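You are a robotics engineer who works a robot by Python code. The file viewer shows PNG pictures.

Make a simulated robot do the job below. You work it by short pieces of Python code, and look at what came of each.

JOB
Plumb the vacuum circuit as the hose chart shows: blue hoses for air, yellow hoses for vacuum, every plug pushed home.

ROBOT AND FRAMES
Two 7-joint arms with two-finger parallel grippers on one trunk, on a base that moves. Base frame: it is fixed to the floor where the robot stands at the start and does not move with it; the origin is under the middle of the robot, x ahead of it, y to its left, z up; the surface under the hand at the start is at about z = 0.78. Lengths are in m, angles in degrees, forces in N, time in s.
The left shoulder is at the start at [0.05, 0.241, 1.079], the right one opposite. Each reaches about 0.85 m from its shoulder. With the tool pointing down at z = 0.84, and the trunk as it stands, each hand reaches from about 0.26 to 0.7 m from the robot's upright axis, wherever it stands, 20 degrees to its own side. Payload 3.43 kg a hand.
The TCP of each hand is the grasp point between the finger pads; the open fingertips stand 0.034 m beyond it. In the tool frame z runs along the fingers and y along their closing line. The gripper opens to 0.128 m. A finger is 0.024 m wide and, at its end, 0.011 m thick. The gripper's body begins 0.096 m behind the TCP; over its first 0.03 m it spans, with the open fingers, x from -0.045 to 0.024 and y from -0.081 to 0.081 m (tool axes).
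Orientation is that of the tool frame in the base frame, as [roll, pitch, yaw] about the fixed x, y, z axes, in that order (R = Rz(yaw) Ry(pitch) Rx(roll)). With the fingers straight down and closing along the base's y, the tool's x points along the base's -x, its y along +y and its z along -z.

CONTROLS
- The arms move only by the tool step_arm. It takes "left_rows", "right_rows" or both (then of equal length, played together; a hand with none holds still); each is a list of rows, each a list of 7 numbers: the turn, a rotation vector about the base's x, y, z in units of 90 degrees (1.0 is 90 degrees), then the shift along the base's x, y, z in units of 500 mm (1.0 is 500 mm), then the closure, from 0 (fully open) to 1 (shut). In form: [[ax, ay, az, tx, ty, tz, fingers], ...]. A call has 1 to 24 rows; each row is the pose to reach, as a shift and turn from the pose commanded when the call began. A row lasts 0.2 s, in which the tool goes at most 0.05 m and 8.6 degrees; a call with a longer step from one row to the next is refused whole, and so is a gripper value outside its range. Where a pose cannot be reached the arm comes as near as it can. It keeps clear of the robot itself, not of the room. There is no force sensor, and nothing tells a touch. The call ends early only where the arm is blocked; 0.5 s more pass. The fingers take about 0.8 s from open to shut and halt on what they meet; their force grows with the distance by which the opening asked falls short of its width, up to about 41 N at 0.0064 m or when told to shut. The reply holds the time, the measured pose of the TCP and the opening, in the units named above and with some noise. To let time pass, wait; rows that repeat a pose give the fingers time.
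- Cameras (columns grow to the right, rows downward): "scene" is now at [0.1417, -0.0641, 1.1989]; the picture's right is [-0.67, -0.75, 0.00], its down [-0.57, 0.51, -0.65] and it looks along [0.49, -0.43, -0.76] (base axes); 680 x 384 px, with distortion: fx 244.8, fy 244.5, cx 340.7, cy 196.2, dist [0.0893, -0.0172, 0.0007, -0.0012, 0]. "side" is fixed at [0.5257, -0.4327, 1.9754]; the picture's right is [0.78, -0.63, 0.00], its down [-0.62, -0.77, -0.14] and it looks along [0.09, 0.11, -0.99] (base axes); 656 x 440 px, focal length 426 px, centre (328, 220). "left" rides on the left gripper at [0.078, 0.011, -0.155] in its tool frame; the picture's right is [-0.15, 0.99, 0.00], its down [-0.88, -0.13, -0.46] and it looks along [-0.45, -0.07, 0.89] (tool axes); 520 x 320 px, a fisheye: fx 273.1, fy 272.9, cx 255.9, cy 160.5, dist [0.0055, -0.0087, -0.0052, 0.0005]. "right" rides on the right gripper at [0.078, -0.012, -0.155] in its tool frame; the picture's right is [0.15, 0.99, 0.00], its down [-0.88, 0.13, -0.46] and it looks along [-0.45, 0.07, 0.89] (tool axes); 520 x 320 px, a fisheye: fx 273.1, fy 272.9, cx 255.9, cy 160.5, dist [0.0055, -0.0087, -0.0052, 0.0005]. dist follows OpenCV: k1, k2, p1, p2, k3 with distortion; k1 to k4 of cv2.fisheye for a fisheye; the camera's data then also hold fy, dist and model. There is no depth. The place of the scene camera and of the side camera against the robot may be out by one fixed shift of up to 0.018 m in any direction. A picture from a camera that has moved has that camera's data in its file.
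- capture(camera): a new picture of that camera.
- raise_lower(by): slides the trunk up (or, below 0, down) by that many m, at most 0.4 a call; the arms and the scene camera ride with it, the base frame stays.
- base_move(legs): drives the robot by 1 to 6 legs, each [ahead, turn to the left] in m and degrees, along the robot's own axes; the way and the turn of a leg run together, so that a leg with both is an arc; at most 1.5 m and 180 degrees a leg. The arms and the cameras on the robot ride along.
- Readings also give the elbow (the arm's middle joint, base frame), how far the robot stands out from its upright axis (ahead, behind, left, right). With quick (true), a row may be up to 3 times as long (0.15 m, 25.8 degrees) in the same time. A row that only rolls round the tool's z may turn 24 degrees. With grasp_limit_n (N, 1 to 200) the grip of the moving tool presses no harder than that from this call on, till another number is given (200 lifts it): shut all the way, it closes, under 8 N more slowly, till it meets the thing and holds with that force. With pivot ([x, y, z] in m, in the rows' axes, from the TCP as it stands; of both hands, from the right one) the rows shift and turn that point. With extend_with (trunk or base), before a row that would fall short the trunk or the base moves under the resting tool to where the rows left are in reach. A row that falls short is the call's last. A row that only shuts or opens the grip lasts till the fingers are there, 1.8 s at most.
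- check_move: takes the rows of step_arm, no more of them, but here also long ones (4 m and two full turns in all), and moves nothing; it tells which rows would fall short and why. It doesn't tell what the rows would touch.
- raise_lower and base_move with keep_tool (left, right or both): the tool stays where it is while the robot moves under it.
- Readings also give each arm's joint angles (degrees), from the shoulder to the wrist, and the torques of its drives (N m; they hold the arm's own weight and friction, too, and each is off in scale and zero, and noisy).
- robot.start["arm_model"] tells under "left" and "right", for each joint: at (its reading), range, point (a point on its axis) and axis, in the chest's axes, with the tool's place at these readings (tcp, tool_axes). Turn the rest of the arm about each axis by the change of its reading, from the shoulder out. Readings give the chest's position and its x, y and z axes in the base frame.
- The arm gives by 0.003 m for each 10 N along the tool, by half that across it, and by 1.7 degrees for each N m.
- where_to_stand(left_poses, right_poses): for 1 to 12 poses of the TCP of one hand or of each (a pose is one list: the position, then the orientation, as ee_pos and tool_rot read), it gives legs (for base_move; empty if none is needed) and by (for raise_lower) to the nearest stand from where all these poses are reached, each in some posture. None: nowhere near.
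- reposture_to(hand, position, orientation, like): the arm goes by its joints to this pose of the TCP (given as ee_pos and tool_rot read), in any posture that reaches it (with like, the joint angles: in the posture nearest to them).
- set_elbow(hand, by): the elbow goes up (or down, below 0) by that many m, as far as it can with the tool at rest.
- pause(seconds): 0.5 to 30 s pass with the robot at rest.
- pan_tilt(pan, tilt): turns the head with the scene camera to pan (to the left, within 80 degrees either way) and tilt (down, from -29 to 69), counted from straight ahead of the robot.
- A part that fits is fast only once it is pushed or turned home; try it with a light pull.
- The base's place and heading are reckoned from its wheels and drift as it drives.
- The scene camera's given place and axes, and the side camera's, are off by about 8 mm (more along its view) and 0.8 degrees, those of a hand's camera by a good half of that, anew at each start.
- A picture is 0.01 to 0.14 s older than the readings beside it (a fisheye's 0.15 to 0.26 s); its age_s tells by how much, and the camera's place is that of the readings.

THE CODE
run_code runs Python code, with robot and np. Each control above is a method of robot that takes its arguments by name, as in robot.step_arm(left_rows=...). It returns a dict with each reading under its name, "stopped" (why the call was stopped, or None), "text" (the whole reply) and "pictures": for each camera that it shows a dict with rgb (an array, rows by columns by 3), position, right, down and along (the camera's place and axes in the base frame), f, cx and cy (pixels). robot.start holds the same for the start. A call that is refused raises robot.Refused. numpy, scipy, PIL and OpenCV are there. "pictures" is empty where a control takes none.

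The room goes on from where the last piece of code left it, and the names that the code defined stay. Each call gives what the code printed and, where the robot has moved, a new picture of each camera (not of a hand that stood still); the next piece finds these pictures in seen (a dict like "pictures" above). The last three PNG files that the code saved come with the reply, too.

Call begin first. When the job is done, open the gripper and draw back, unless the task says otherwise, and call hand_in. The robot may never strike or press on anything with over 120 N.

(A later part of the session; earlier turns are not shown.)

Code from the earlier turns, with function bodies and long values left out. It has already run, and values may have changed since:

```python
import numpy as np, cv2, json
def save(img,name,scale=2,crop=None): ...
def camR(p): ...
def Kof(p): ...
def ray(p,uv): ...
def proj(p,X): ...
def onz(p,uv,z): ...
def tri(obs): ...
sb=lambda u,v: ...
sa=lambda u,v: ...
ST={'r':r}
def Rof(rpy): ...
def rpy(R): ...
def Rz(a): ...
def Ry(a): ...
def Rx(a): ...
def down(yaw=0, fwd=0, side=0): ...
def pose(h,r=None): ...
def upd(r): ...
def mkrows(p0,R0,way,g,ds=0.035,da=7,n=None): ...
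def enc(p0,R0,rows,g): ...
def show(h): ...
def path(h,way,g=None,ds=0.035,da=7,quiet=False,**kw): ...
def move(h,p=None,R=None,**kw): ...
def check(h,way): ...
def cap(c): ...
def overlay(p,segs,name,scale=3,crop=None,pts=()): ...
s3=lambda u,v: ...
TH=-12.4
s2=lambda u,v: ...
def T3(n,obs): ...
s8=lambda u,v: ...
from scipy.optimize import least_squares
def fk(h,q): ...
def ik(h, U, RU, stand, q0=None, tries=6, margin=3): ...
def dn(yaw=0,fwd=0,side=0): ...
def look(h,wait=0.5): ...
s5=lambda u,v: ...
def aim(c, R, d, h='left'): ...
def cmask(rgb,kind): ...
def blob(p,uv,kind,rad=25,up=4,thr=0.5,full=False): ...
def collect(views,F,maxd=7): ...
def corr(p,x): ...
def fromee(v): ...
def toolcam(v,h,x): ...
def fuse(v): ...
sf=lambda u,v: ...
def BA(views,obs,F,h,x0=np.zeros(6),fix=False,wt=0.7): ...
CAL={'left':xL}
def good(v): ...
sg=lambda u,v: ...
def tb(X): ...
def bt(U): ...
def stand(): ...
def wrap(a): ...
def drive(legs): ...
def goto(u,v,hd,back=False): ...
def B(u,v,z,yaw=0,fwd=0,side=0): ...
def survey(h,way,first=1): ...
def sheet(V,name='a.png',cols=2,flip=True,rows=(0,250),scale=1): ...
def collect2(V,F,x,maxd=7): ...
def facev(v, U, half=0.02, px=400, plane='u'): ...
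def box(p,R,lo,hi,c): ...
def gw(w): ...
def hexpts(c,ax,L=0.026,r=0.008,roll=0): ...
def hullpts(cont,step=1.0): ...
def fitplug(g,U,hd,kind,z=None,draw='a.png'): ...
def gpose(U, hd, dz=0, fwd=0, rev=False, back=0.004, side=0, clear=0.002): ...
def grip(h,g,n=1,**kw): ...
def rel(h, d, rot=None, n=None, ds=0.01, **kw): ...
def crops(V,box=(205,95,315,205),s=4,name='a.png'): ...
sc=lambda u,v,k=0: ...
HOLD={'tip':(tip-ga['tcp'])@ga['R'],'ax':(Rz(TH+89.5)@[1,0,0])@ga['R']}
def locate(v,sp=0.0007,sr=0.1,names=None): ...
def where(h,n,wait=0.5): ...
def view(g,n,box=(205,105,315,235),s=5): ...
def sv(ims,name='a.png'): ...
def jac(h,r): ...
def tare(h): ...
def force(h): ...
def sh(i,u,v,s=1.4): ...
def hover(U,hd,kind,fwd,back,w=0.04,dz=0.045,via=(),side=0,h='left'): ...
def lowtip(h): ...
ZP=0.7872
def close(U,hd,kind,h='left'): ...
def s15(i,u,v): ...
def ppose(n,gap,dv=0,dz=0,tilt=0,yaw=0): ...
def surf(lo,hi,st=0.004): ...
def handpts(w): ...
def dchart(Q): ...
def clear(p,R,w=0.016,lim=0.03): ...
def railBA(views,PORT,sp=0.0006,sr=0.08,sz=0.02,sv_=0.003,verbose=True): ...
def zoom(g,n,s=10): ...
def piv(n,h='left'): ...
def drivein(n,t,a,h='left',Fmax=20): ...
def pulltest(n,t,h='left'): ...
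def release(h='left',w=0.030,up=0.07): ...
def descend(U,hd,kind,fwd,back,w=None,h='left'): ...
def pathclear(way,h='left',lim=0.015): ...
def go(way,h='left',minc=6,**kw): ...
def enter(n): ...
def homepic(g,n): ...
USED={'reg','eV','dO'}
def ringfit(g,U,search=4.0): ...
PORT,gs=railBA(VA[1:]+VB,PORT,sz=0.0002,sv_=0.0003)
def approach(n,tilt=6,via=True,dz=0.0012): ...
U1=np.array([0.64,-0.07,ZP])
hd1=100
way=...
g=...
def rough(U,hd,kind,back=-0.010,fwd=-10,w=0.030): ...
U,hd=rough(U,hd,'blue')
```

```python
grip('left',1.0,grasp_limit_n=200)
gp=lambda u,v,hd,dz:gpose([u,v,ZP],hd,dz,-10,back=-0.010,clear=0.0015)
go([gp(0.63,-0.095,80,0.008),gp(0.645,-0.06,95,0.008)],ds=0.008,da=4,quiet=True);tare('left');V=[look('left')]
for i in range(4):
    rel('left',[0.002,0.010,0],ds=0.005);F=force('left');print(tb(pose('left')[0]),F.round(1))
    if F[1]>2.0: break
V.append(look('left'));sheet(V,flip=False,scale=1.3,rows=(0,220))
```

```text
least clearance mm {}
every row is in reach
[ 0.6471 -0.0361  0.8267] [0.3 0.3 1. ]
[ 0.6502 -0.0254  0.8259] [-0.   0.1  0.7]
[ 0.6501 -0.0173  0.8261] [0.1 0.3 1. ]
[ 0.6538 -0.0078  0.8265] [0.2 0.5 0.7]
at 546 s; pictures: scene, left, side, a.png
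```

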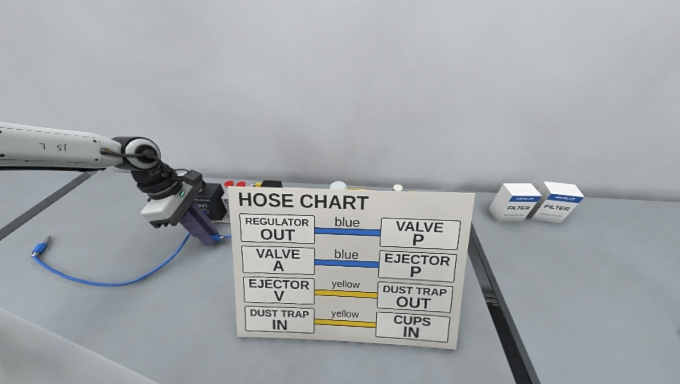

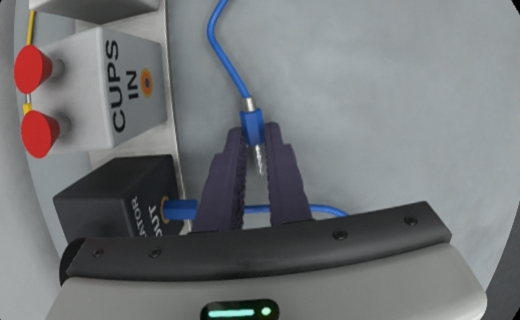

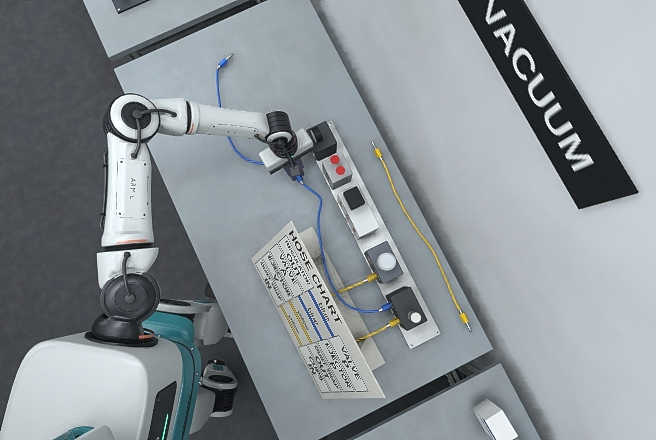

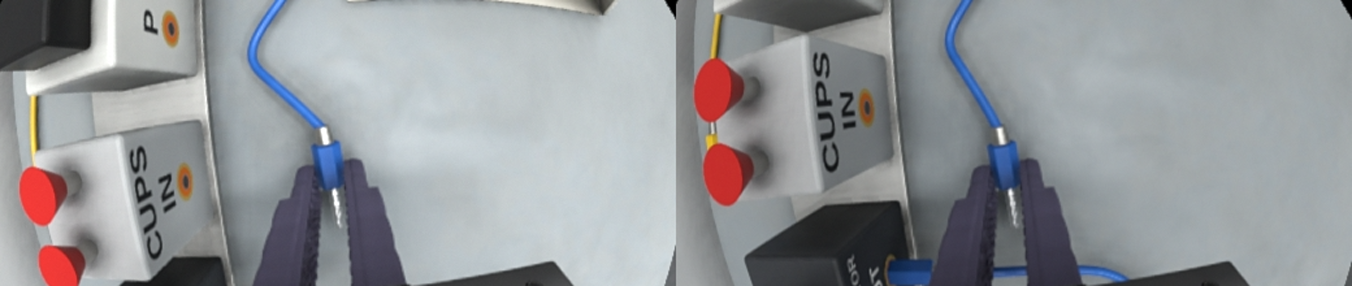

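```python
rel('left',[0.004,0,0.05]);tare('left')
for i in range(5):
    rel('left',[0,0.006,0],ds=0.005);F=force('left');print(tb(pose('left')[0]),F.round(1))
    if F[1]>1.3: break
V=[look('left')]
go([gp(0.655,-0.03,100,0.055),gp(0.645,-0.04,100,0.02),gp(0.645,-0.04,100,0.002)],ds=0.008,da=4,quiet=True)
grip('left',gw(0.04));rel('left',[0,0,0.04],ds=0.007)
U1=np.array([0.645,-0.045,ZP]);move('left',*gpose(U1,100,0.06,-7,back=0.009),quiet=True)
V.append(look('left',1.5));g=good(V[-1]);sheet(V,flip=False,scale=1.3,rows=(0,220))
```

```text
[ 0.6564 -0.0006  0.8755] [ 0.4  0.4 -0.3]
[0.6574 0.0049 0.8755] [ 0.7  0.2 -2.1]
[0.6578 0.0114 0.8766] [ 0.5  0.4 -0.3]
[0.6564 0.0186 0.8765] [ 0.2  0.6 -0.6]
[0.657  0.0226 0.8772] [ 0.1  0.8 -0.6]
least clearance mm {}
every row is in reach
at 559 s; pictures: scene, left, side, a.png
```

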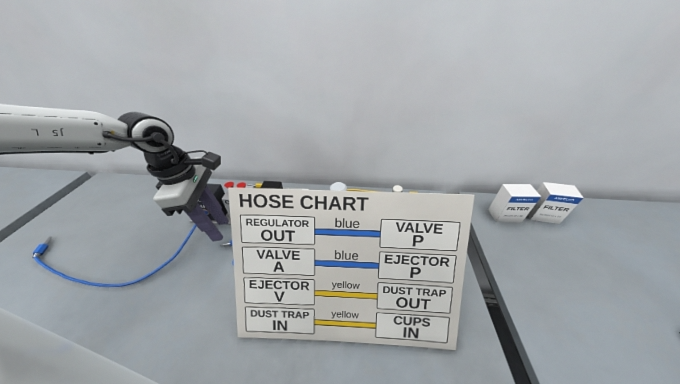

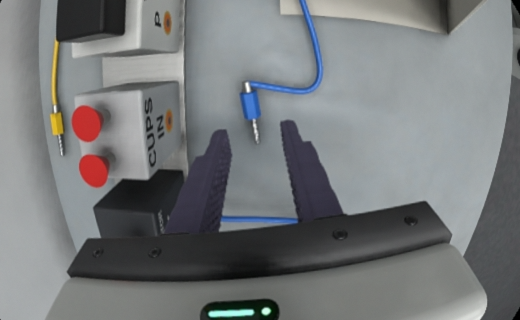

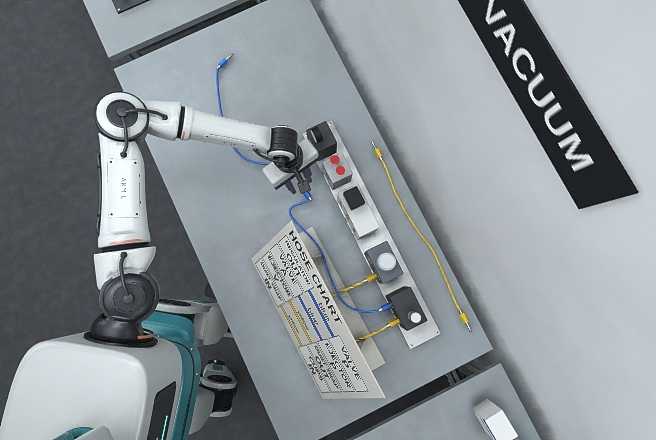

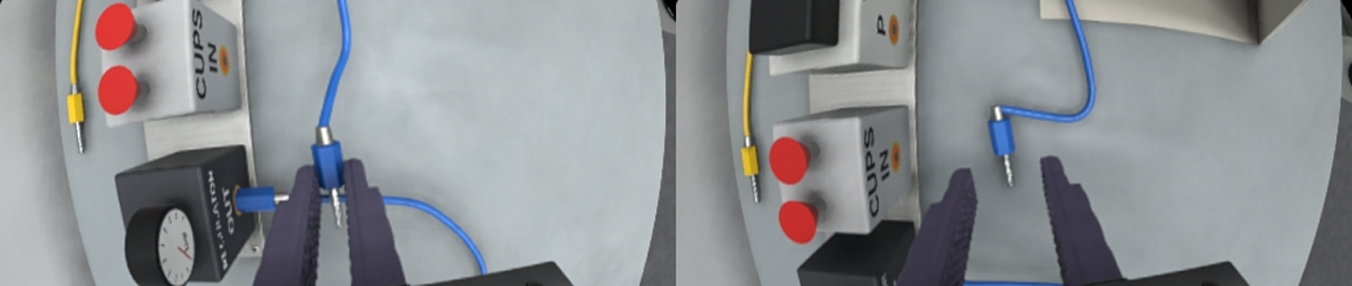

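```python
U,hd=fitplug(g,tb(onz(g,(251,106),ZP)),97,'blue',draw=None)
U,hd=rough(U,hd,'blue')
if U is not None:
    sw=U-0.023*(Rz(hd)@[1,0,0])
    def at(sw,hd,dz): c=sw+0.023*(Rz(hd)@[1,0,0]);return gp(c[0],c[1],hd,dz)
    sw2=sw+[-0.012,0.0,0]
    if go([at(sw,hd,0.005),at(sw2,55,0.005),at(sw2,20,0.005),at(sw2,20,0.001)],ds=0.008,da=4,quiet=True):
        grip('left',gw(0.04),grasp_limit_n=200);rel('left',[0,0,0.04],ds=0.007)
        U1=sw2+0.023*(Rz(20)@[1,0,0]);move('left',*gpose(U1,20,0.045,-7,back=0.009),quiet=True)
        g=good(look('left',1.5));U,hd=fitplug(g,U1,20,'blue')
```

```text
plug [ 0.6538 -0.0723  0.7872] heading 101.8 rms 0.33 grow -0.53
least clearance mm {}
least clearance mm {}
every row is in reach
plug [ 0.6532 -0.0717  0.7872] heading 101.2 rms 0.34 grow -0.46
F [ 0.3  0.4 -0. ] 0.7799431337073848
w 0.0157
least clearance mm {'body-gauge': 10.2, 'body-cupsT': 0.0, 'body-sol': 5.0, 'fing-cups': 13.0}
every row is in reach
NOT MOVED
at 565 s; pictures: scene, left, side, b.png
```

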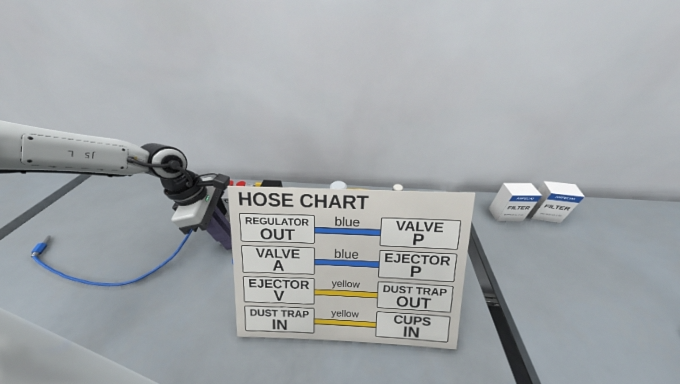

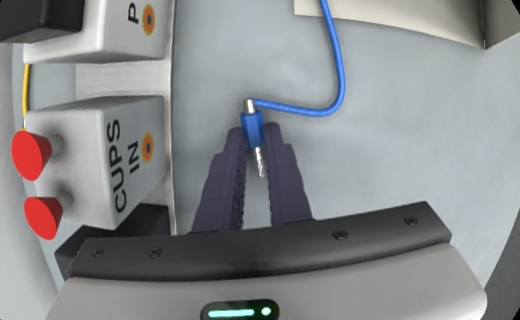

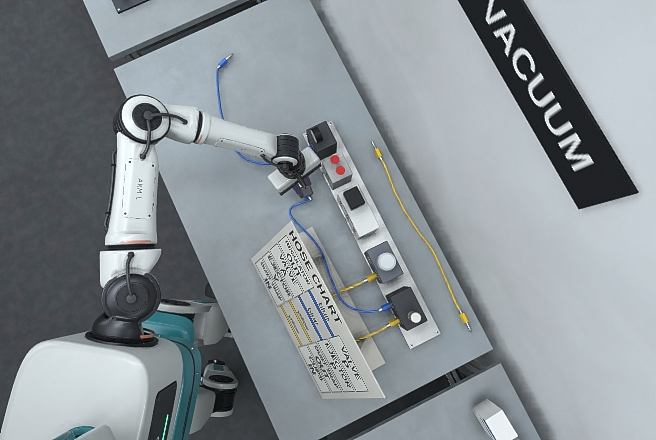

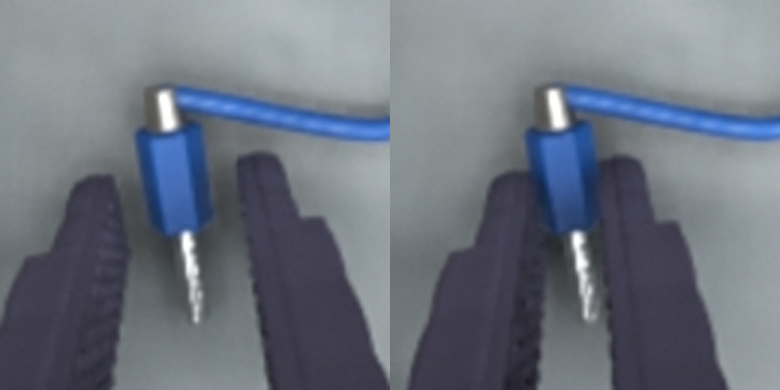

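```python
sw2=sw+[-0.042,0.006,0]
if go([at(sw,hd,0.005),at(sw2,90,0.005),at(sw2,30,0.005),at(sw2,30,0.001)],ds=0.008,da=4,quiet=True):
    grip('left',gw(0.04),grasp_limit_n=200);rel('left',[0,0,0.04],ds=0.007)
    U1=sw2+0.023*(Rz(30)@[1,0,0]);move('left',*gpose(U1,30,0.045,-7,back=0.009),quiet=True)
    g=good(look('left',1.5));U,hd=fitplug(g,U1,30,'blue')
```

```text
least clearance mm {'body-cupsT': 7.1}
every row is in reach
plug [ 0.6368 -0.0739  0.7872] heading 26.6 rms 0.63 grow -0.31
at 574 s; pictures: scene, left, side, a.png
```

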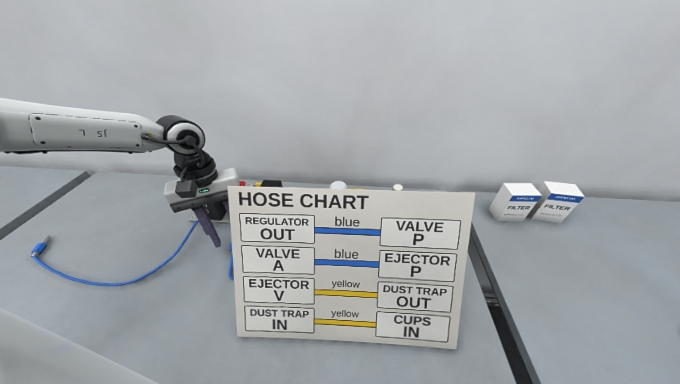

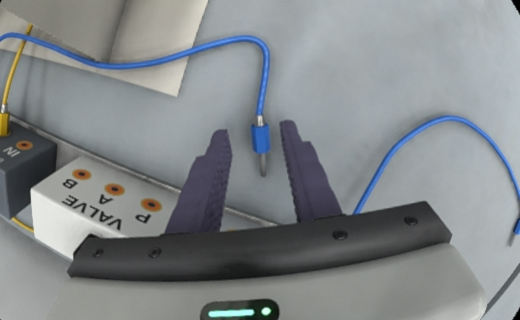

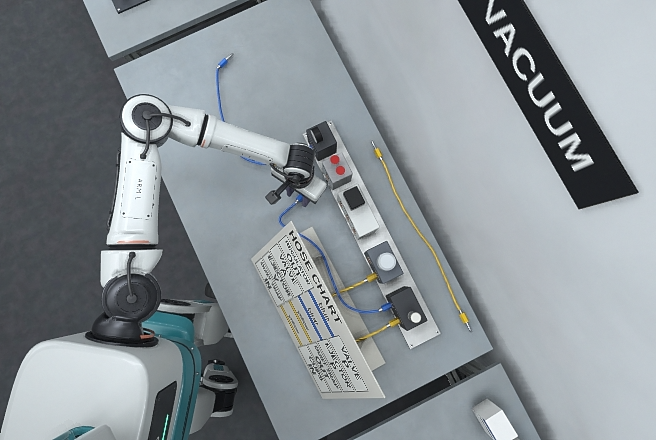

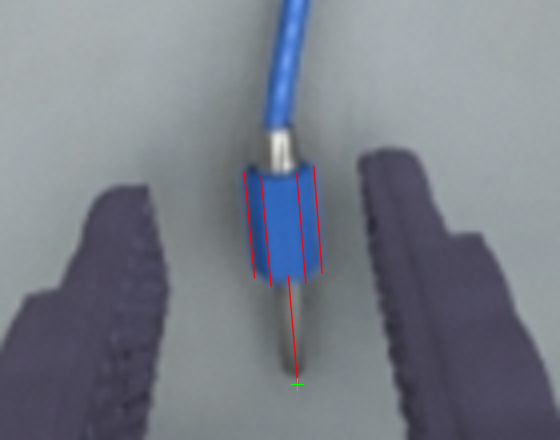

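```python
v1_=look('left');g1=locate(v1_)[0]
Vs=survey('left',[B(0.635,-0.09,0.88,70,0),B(0.64,-0.10,0.85,115,8)],first=1) if pathclear([B(0.635,-0.09,0.88,70,0),B(0.64,-0.10,0.85,115,8)])>8 else []
g2=locate(Vs[0])[0]
def crop_at(g,U,r=48,s=7):
    u,w=proj(g,bt(U)).round().astype(int);print('origin',u-r,w-r)
    return np.clip(overlay(g,[],None,s,(u-r,w-r,u+r,w+r))*1.3,0,255).astype(np.uint8)
Um=U+0.009*(Rz(hd)@[1,0,0])
sv([crop_at(g1,Um),crop_at(g2,Um)])
```

```text
least clearance mm {'cam-chart': 0.2}
Traceback (most recent call last):
  File "code94", line 4, in <module>
    g2=locate(Vs[0])[0]
              ~~^^^
IndexError: list index out of range
at 575 s; pictures: scene, side
```

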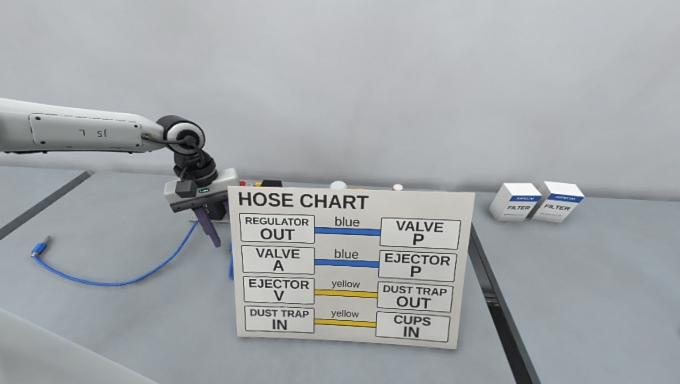

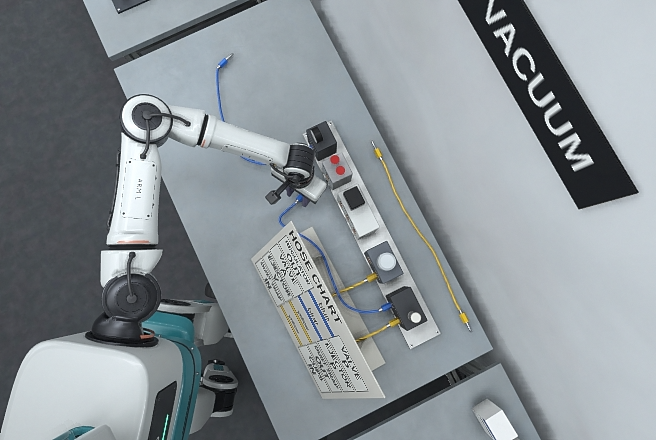

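```python
def crop_at(g,U,r=42,s=7):
    u,w=proj(g,bt(U)).round().astype(int);print('origin',u-r,w-r)
    return np.clip(overlay(g,[],None,s,(u-r,w-r,u+r,w+r))*1.3,0,255).astype(np.uint8)
Um=U+0.009*(Rz(hd)@[1,0,0])
if go([B(0.62,-0.04,0.88,27,-3),B(0.60,0.07,0.87,27,0)],quiet=True):
    g2=locate(look('left'))[0];sv([crop_at(g1,Um),crop_at(g2,Um)])
```

```text
least clearance mm {}
every row is in reach
origin 221 105
origin 73 79
at 577 s; pictures: scene, left, side, a.png
```

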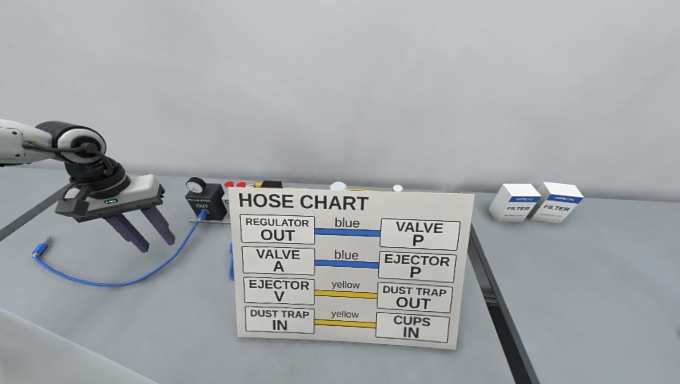

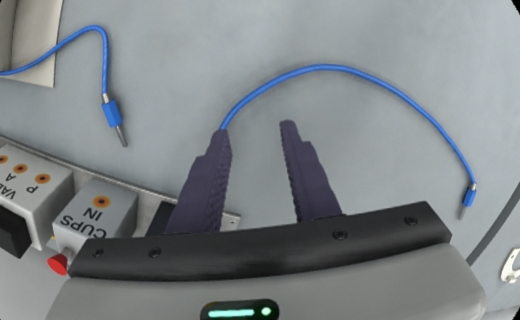

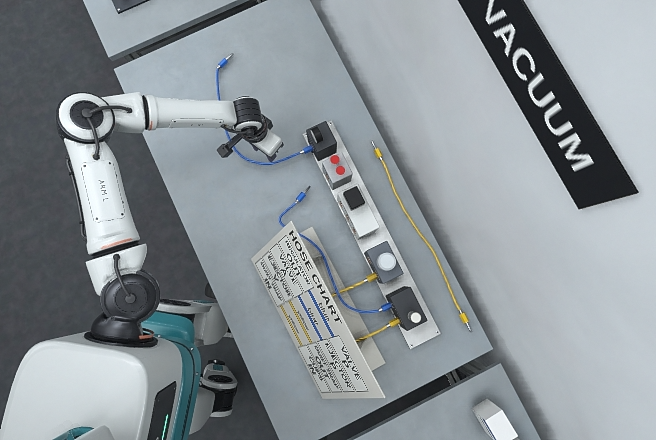

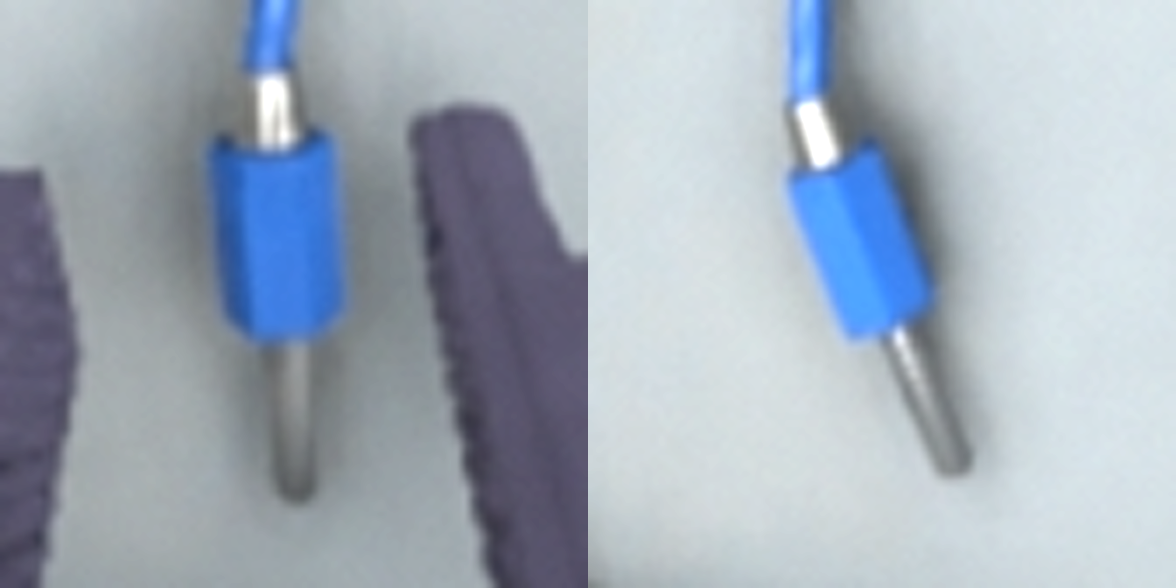

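```python
a1=lambda u,v:(g1,np.array([(u+.5)/7-.5+221,(v+.5)/7-.5+105]))
a2=lambda u,v:(g2,np.array([(u-588+.5)/7-.5+73,(v+.5)/7-.5+79]))
Xt=tb(T3('tip',[a1(296,490),a2(956,463)]));Xf=tb(T3('ferrule end',[a1(271,76),a2(810,103)]))
Xc=tb(T3('body',[(g1,hullpts(blob(g1,proj(g1,bt(U)),'blue',45,full=True)[3]).mean(0)),(g2,hullpts(blob(g2,proj(g2,bt(U)),'blue',45,full=True)[3]).mean(0))]))
d=Xt-Xf;print('len',np.linalg.norm(d),'pitch',np.degrees(np.arcsin(d[2]/np.linalg.norm(d))),'hd',np.degrees(np.arctan2(d[1],d[0])))
```

```text
tip [ 0.6734 -0.0584  0.7792] [array([ 0. , -0.3]), array([0. , 0.3])]
ferrule end [ 0.6167 -0.0847  0.7908] [array([ 0. , -0.3]), array([0. , 0.3])]
body [ 0.6371 -0.0755  0.7862] [array([ 0. , -0.1]), array([0., 0.])]
len 0.06360103516676077 pitch -10.48839682573303 hd 24.929236170818598
at 577 s; pictures: none, as the robot has not moved
```

```python
def fitplug(g,U,hd,kind,z=None,draw='a.png',pitch=0):
    z=z or (ZP+0.013*abs(np.sin(np.radians(pitch))))
    b=blob(g,proj(g,bt([U[0],U[1],z])),kind,rad=45,full=True)
    cont=hullpts(b[3]);c=tb(onz(g,cont.mean(0),z));axf=lambda hd:Rz(TH+hd)@Ry(-pitch)@[1,0,0]
    def f(x):
        h=cv2.convexHull(proj(g,hexpts(bt([x[0],x[1],z]),axf(x[2]*1000))).astype(np.float32))
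        return np.array([cv2.pointPolygonTest(h,(float(p[0]),float(p[1])),True) for p in cont])-x[3]*1000
    s=least_squares(f,[c[0],c[1],hd/1000,0],jac=lambda x:np.array([(f(x+d)-f(x-d))/2e-4 for d in np.eye(4)*1e-4]).T,loss='soft_l1',f_scale=0.5)
    U=np.array([s.x[0],s.x[1],z]);hd=s.x[2]*1000;ax=axf(hd);X=bt(U)
    print('plug',U,'heading',round(hd,1),'rms',np.sqrt(np.mean(s.fun**2)).round(2),'grow',(s.x[3]*1000).round(2))
    if draw:
        H=hexpts(X,ax);segs=[(H[k],H[k+6],(255,0,0)) for k in range(4)]+[(X+ax*0.013,X+ax*0.041,(255,0,0))]
        u,w=proj(g,X).astype(int);overlay(g,segs,draw,4,(max(0,u-70),max(0,w-55),u+70,w+55),pts=[(X+ax*0.041,(0,255,0))])
    return U,hd
def descend(U,hd,kind,fwd,back,w=None,h='left',pitch=0):
    p,R=gpose(U,hd,0,fwd,back=back,clear=0.001);print(clear(p,R,w=w or 0.036))
    move(h,*gpose(U,hd,0.018,fwd,back=back,clear=0.001),ds=0.01,da=3,quiet=True,**({'g':gw(w)} if w else {}))
    U,hd=fitplug(good(look(h)),U,hd,kind,draw=None,pitch=pitch)
    move(h,*gpose(U,hd,0.004,fwd,back=back,clear=0.001),ds=0.005,da=2,quiet=True);tare(h)
    zs=[lowtip(h)];tot=0
    for i in range(5):
        z=np.mean(zs)-tot;F=force(h)
        if z<0.7817 or F[2]<-4: break
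        d=min(0.0015,max(0.0006,z-0.7813));rel(h,[0,0,-d]);tot+=d;zs.append(lowtip(h)+tot)
    print('low tip',round(z,4),'F',F.round(1));ST['lowtip']=z;return U,hd
def close(U,hd,kind,h='left',pitch=0):
    v0=look(h);g=good(v0)
    zl=min((g['tcp']+g['R']@[x,y,0.034])[2] for x in(-.012,.012) for y in(-.015,.015));dz=np.array([0,0,(ST['lowtip']-zl)*0.7])
    g['tcp']=g['tcp']+dz;g['position']=g['position']+dz
    U,hd=fitplug(g,U,hd,kind,draw=None,pitch=pitch)
    c=(bt(U)-g['tcp'])@g['R'];a=(Rz(TH+hd)@Ry(-pitch)@[1,0,0])@g['R']
    print('centre in tool mm',(c*1000).round(1),'axis',a.round(3))
    if abs(c[1])>0.002: rel(h,Rz(-TH)@g['R'][:,1]*c[1])
    grip(h,gw(0.024));grip(h,1.0,grasp_limit_n=200)
    v1=look(h);a[1]=0;a/=np.linalg.norm(a);c[1]=0
    HOLD.update(tip=c+a*0.0405,ax=a,c=c,ref=v1,kind=kind)
    rel(h,[0,0,0.03],ds=0.008);v2=look(h);show(h)
    ims=[overlay(toolcam(v,h,CAL[h]),[],None,4,(205,95,315,215),pts=[(HOLD['tip'],(255,0,0)),(c,(255,0,0))]) for v in (v0,v1,v2)];sv(ims)
U=np.array([0.6365,-0.075,0.7896]);hd=25
if go([B(0.62,-0.04,0.885,26,0),gpose(U,hd,0.04,4,back=0.009)],quiet=True):
    U,hd=descend(U,hd,'blue',4,0.009,w=0.034,pitch=-10.4)
    close(U,hd,'blue',pitch=-10.4)
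```

```text
least clearance mm {}
every row is in reach
{'cam-chart': 28.5}
plug [ 0.6358 -0.0737  0.7895] heading 26.0 rms 1.0 grow 0.08
low tip 0.7812 F [ 0.5 -0.2 -1.8]
plug [ 0.636  -0.0733  0.7895] heading 26.0 rms 1.05 grow 0.12
centre in tool mm [-7.6  0.8 27. ] axis [-0.968 -0.001  0.252]
left [0.5978, -0.2068, 0.845] [-179.7, 4.2, -166.3] w 0.0151 q [60.8, 103.8, -92.0, 113.9, -101.2, 58.1, -104.5] elb [0.4322, 0.0011, 1.2324] chest z 1.2099
at 587 s; pictures: scene, left, side, a.png
```

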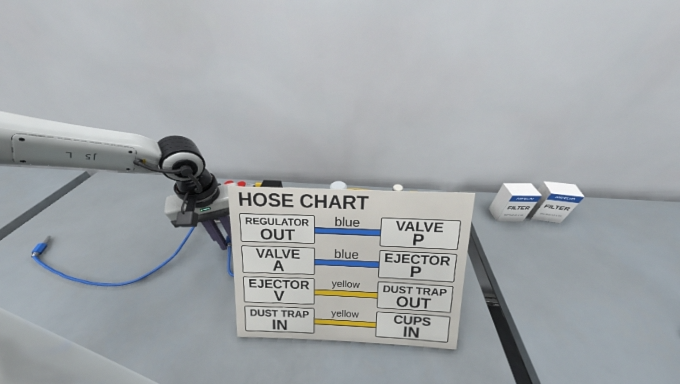

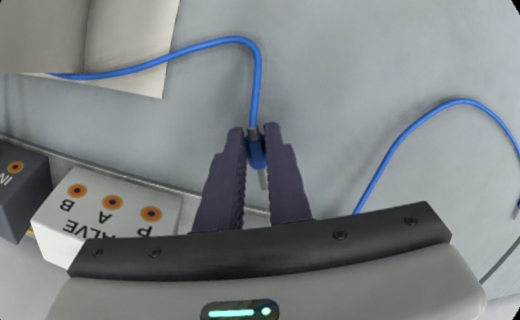

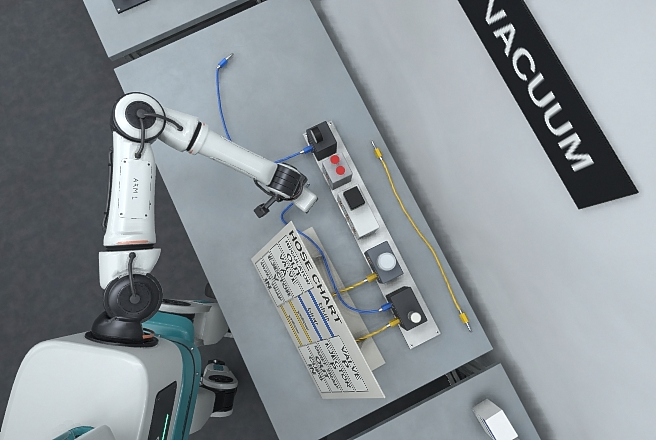

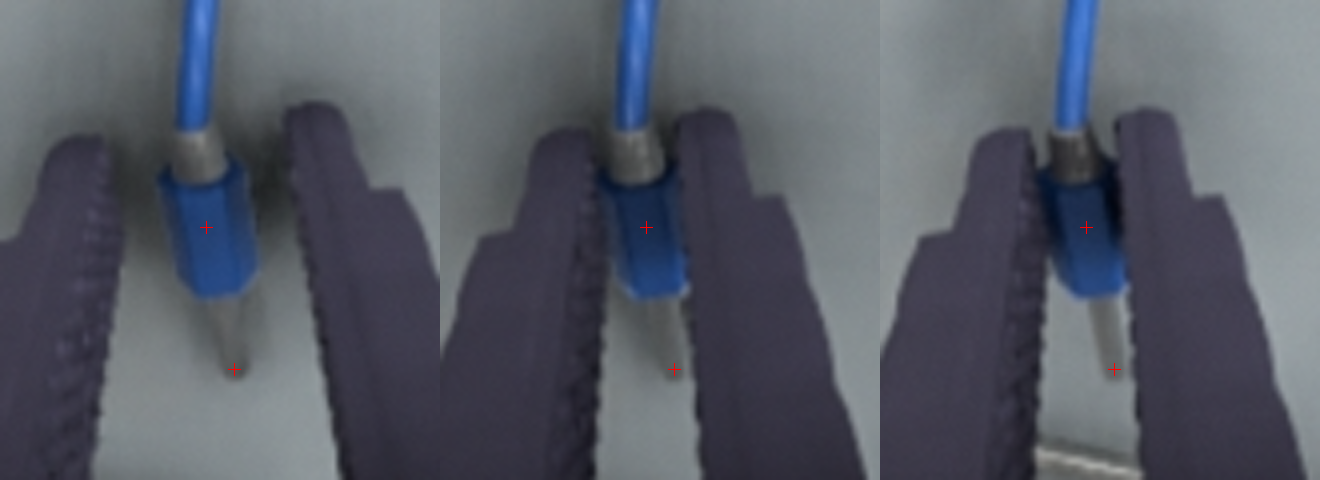

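```python
rel('left',[-0.012,0,-0.029],ds=0.007)
grip('left',gw(0.036));rel('left',[0,0,0.025],ds=0.008)
U=U+[-0.012,0,0]
if go([gpose(U,hd,0.035,-17,back=0.009)],quiet=True,ds=0.01,da=4):
    U,hd=fitplug(good(look('left',1.0)),U,hd,'blue',pitch=-10.4)
    print(clear(*gpose(U,hd,0,-17,back=0.009)))
```

```text
least clearance mm {}
every row is in reach
plug [ 0.6241 -0.0725  0.7895] heading 25.6 rms 0.52 grow -0.28
{'body-cups': 19.8, 'body-cupsT': 22.3}
at 593 s; pictures: scene, left, side, a.png
```

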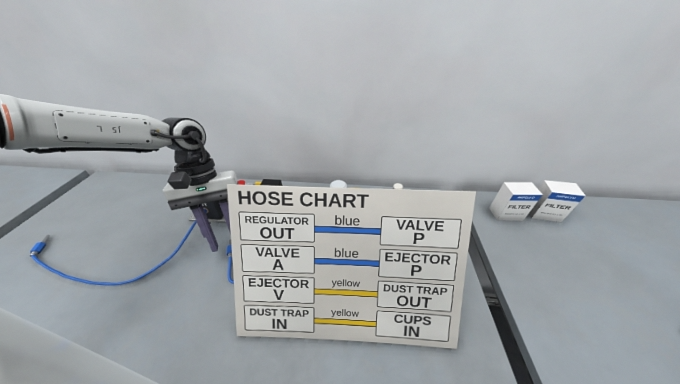

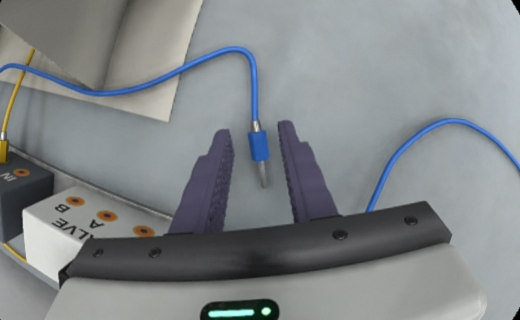

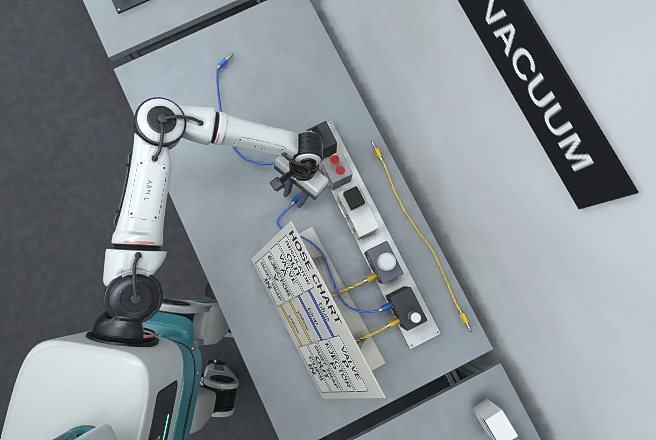

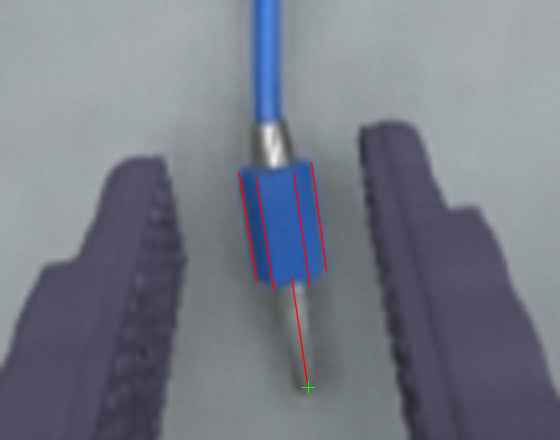

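```python
U,hd=descend(U,hd,'blue',-17,0.009,w=0.034,pitch=-10.4)
close(U,hd,'blue',pitch=-10.4)
```

```text
{'body-cups': 19.3, 'body-cupsT': 22.3, 'body-valve': 30.0}
plug [ 0.6232 -0.0719  0.7895] heading 25.5 rms 0.6 grow -0.02
low tip 0.7814 F [0.  0.5 0. ]
plug [ 0.623  -0.0729  0.7895] heading 25.6 rms 0.59 grow -0.01
centre in tool mm [-8.9  1.  26.4] axis [-0.993  0.007 -0.115]
left [0.5947, -0.2011, 0.8481] [-179.9, -17.0, -167.2] w 0.0153 q [59.9, 97.5, -88.6, 93.9, -72.9, 71.4, -129.6] elb [0.4562, -0.0186, 1.2148] chest z 1.2044
at 602 s; pictures: scene, left, side, a.png
```

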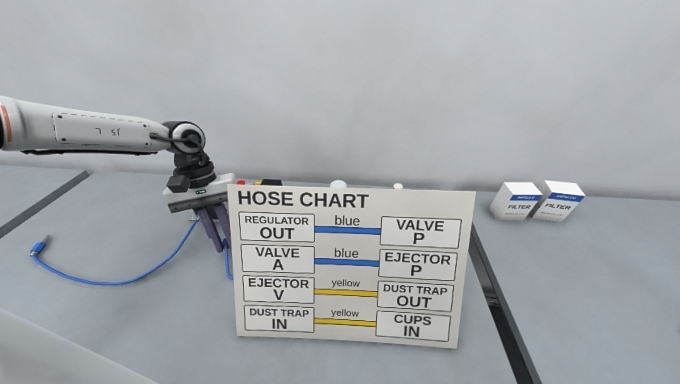

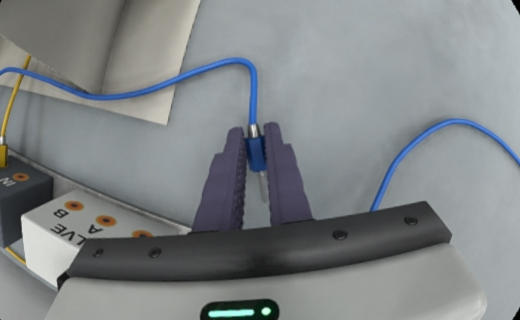

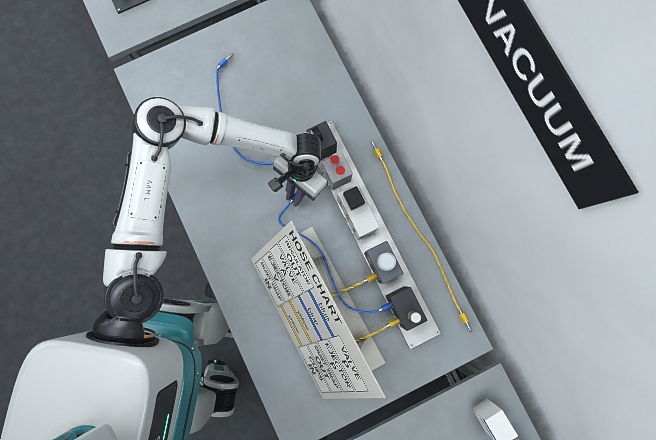

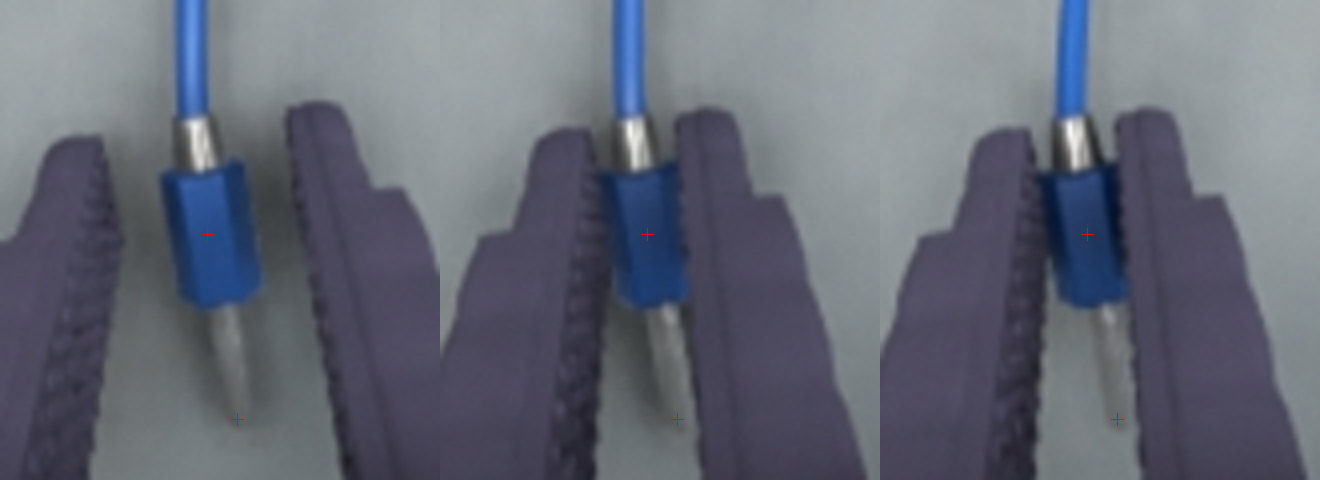

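```python
if go([ppose('vA',0.03,0.11,0.02,8,10),ppose('vA',0.012,0.06,0.02,7,3),ppose('vA',0.010,0.0,0.02,6,0)],ds=0.008,da=4,quiet=True):
    g,t,a=approach('vA',tilt=4,via=False,dz=0.001)
```

```text
least clearance mm {}
every row is in reach
least clearance mm {}
every row is in reach
tip-port mm [-6.8 -1.1  2. ] by readings [-6.7 -0.9  0.3] axis yaw,pitch [-0.  -3.9] w 0.0153 ['cups', 'dI']
tip-port mm [-3.2 -0.2  1.2] by readings [-2.9  0.4  0.1] axis yaw,pitch [-0.  -3.9] w 0.0153 ['cups', 'dI']
at 609 s; pictures: scene, left, side, a.png
```

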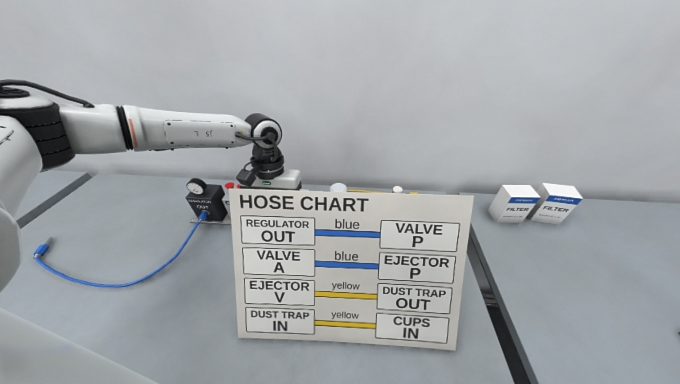

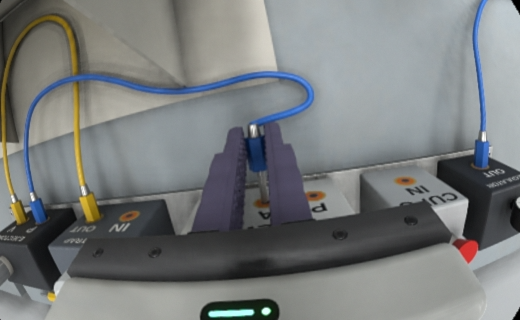

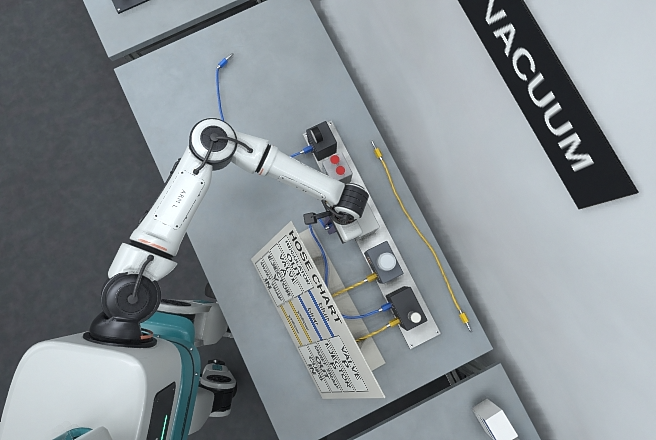

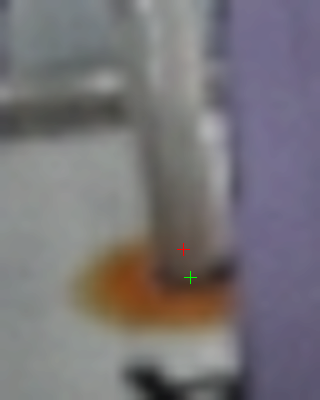

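```python
rel('left',[-0.001,0.0003,-0.0006]);tare('left')
ok,g,t,a=enter('vA')
if ok:
    g,t,a=drivein('vA',t,a);homepic(g,'vA')
```

```text
tip [-1.9  0.   0.4] F [ 0.  -0.1  0.8] 2
tip [ 0.2 -0.5  0.4] F [0.2 0.  1.3] 3
tip [ 2.  -0.6  0.3] F [ 0.7 -1.5  1.2] 3
tip [ 4.2 -0.5  0.2] F [ 0.3 -0.3  1.5] 3
tip [ 6.6 -0.3  0.4] yaw,pitch [ 0.2 -3. ] F [ 0.8 -0.5  0.5] w 0.0153 3
tip [ 8.  -0.2  0.3] yaw,pitch [ 0.2 -2.6] F [ 2.8 -1.1  1.4] w 0.0153 3
tip [12.1 -0.3  0.3] yaw,pitch [ 0.1 -2.1] F [ 2.7 -2.1  1. ] w 0.0153 3
tip [13.2 -0.2  0.4] yaw,pitch [ 0.1 -0.5] F [3.8 0.  0.7] w 0.0153 3
tip [14.5 -0.3  0.5] yaw,pitch [ 0.1 -0.2] F [7.1 0.4 0.7] w 0.0153 3
tip [15.3 -0.2  0.5] yaw,pitch [ 0.  -0.2] F [11.2  0.2 -1.8] w 0.0153 3
tip [16.1 -0.2  0.5] yaw,pitch [-0.1 -0.5] F [14.9  0.5 -1.6] w 0.0153 3
tip [16.9 -0.2  0.5] yaw,pitch [-0.3 -0.2] F [18.7  0.3 -3. ] w 0.0153 3
tip [19.7 -0.2  0.6] yaw,pitch [-0.  -0.2] F [19.1 -0.3 -3.7] w 0.0153 3
tip [22.6 -0.1  0.8] yaw,pitch [ 0.  -0.3] F [18.5 -0.5 -2. ] w 0.0153 3
tip [23.8 -0.1  0.9] yaw,pitch [-0.1 -0.1] F [21.9 -0.8 -4.1] w 0.0153 3
at 627 s; pictures: scene, left, side, b.png, a.png
```

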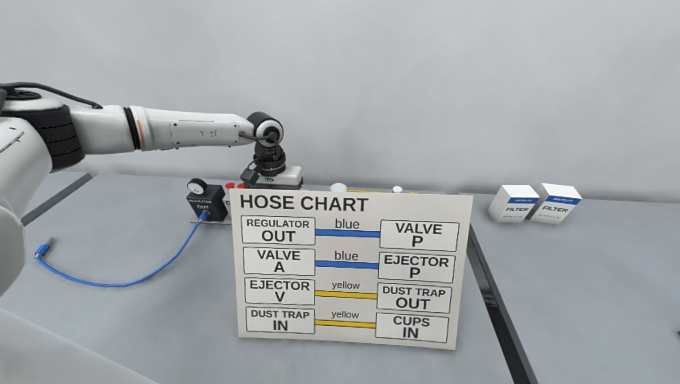

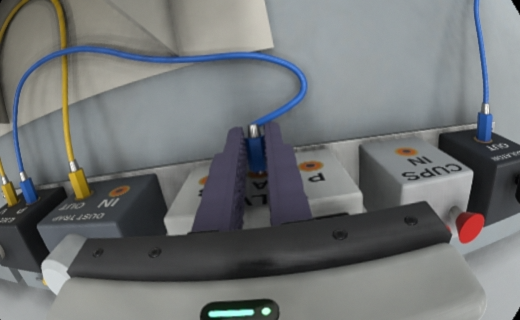

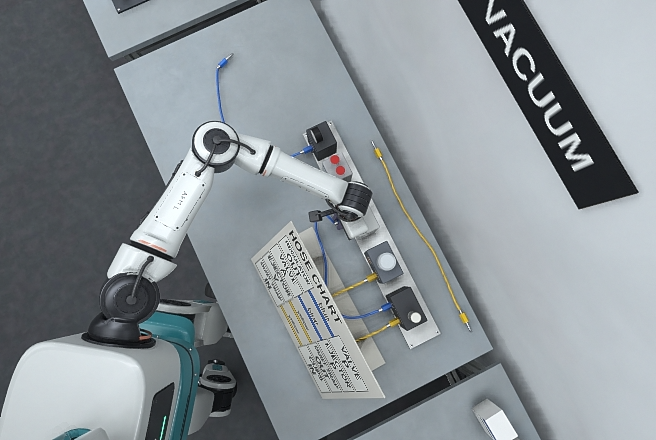

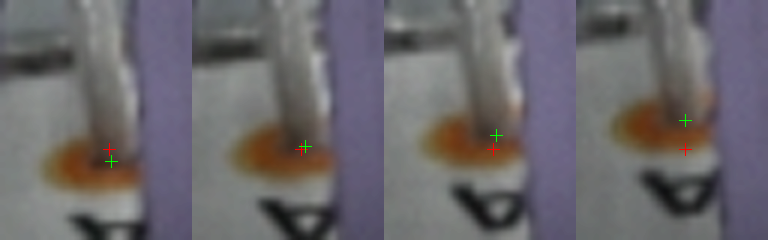

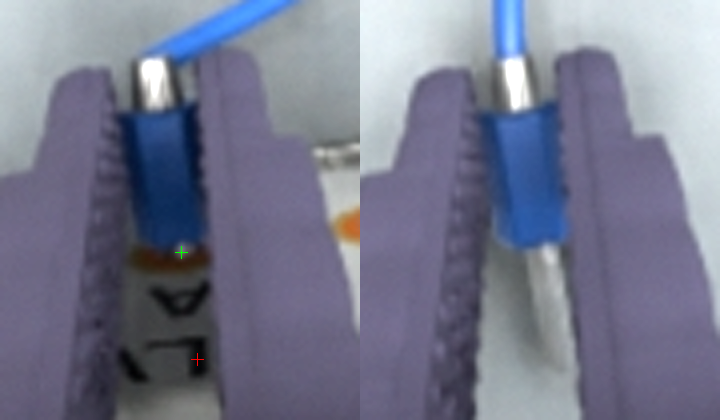

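```python
def pushhome(n,t,h='left',Fmax=38):
    still=0;last=t[0]
    for i in range(14):
        rel(h,[0.003,0,0],n=2)
        v=look(h);g,used=locate(v);t=tb(g['tcp']+g['R']@HOLD['tip'])-PORT[n];a=Rz(-TH)@g['R']@HOLD['ax'];F=force(h)
        print('tip',(t*1000).round(1),'yaw,pitch',np.degrees(a[1:]).round(1),'F',F.round(1),'w',v['w'],len(used))
        still=still+1 if t[0]-last<0.0004 else 0;last=t[0]
        if (still>=2 and t[0]>0.0255) or np.linalg.norm(F)>Fmax or ST['r'].get('stopped'): break
    return g,t,a
g,t,a=pushhome('vA',t);homepic(g,'vA')
```

```text
tip [26.5 -0.1  0.9] yaw,pitch [-0.1 -0. ] F [22.2 -0.2 -3.9] w 0.0153 3
tip [27.3 -0.2  0.8] yaw,pitch [-0.2 -0.5] F [26.   0.5 -2.6] w 0.0153 3
tip [27.3 -0.2  0.7] yaw,pitch [-0.2 -0.8] F [31.7  0.  -5.5] w 0.0153 3
tip [27.9 -0.1  0.5] yaw,pitch [-0.3 -1.2] F [36.3  0.4 -6. ] w 0.0153 3
tip [28.4  0.1  0.4] yaw,pitch [-0.1 -1.2] F [40.4 -0.8 -6.5] w 0.0153 3
at 633 s; pictures: scene, left, side, a.png
```

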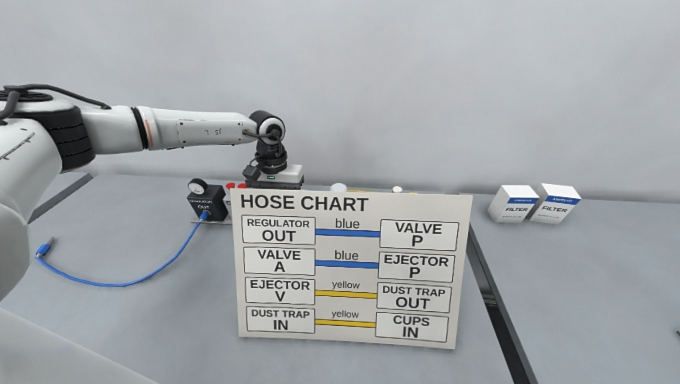

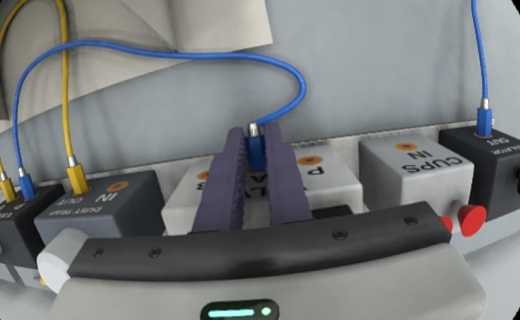

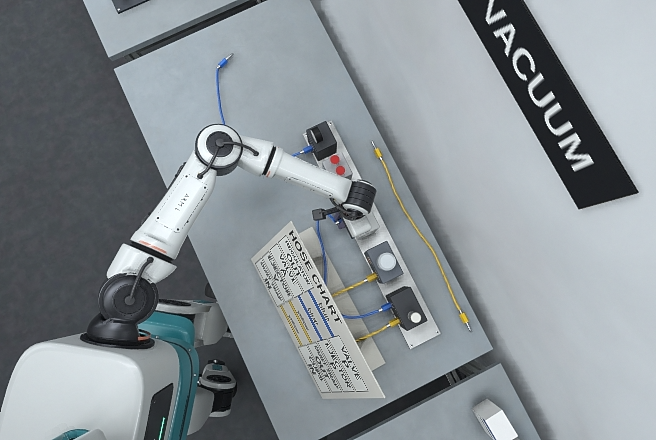

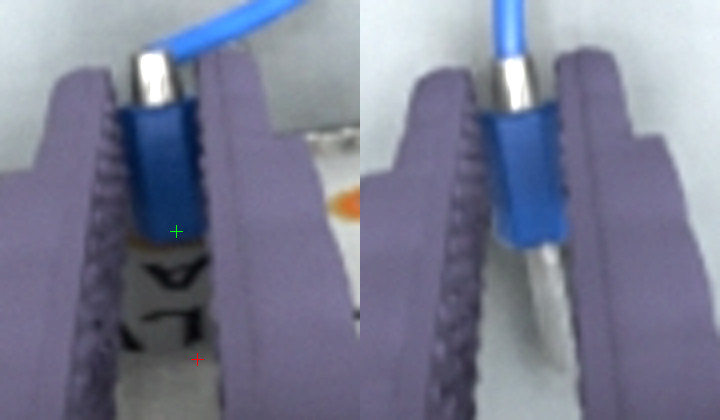

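```python
if pulltest('vA',t):
    release(w=0.030);USED.add('vA')
    V13=survey('left',[B(0.69,-0.17,0.98,5,-5),B(0.66,-0.05,1.05,30,0)],first=0)
    g=good(V13[-1]);sv([facev(g,[0.62,0.36,ZP],0.1,500,'z'),facev(good(V13[0]),[0.66,-0.19,0.81],0.1,500,'z')])
    for w in [[B(0.62,0.15,0.95,30,0),B(0.61,0.37,0.86,10,0)],[B(0.62,0.15,0.95,60,0),B(0.61,0.37,0.82,60,0)]]: check('left',w)
```

```text
tip-port mm [28.2  0.2  3.1] by readings [28.7  1.4  2.6] axis yaw,pitch [0.1 2.4] w 0.0153 ['cups', 'vP', 'dI']
pull F [-5.3  1.4  2.1] moved mm -0.2
rest F [0.5 2.3 1.5]
left [0.6465, -0.3296, 0.9219] [-179.7, -4.6, 167.4] w 0.0304 q [66.1, 81.7, -73.7, 95.8, -90.5, 85.8, -131.4] elb [0.5055, -0.0792, 1.1947] chest z 1.2148
every row is in reach
left [0.6372, -0.1865, 1.0494] [179.6, -0.2, -162.4] w 0.0304 q [72.6, 106.4, -63.5, 103.3, -82.9, 98.8, -116.2] elb [0.4189, 0.0102, 1.2412] chest z 1.2111
left hand would fall short: row 2 (row 2: joint 7 at its end (1 is at the shoulder); short by 0.163 m and 14.0 degrees; no clear posture reaches the last pose from here; it does with the tool turned by [20.0, -22.0, 0.0] degrees about the base axes; with extend_with the robot looks for a place from which the rows are in reach)
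left hand would fall short: row 2 (row 2: joint 3 at its end (1 is at the shoulder); short by 0.07 m and 0.0 degrees; no clear posture reaches the last pose from here; it does with the tool turned by [22.0, -20.0, 0.0] degrees about the base axes; with extend_with the robot looks for a place from which the rows are in reach)
at 645 s; pictures: scene, right, left, side, a.png
```

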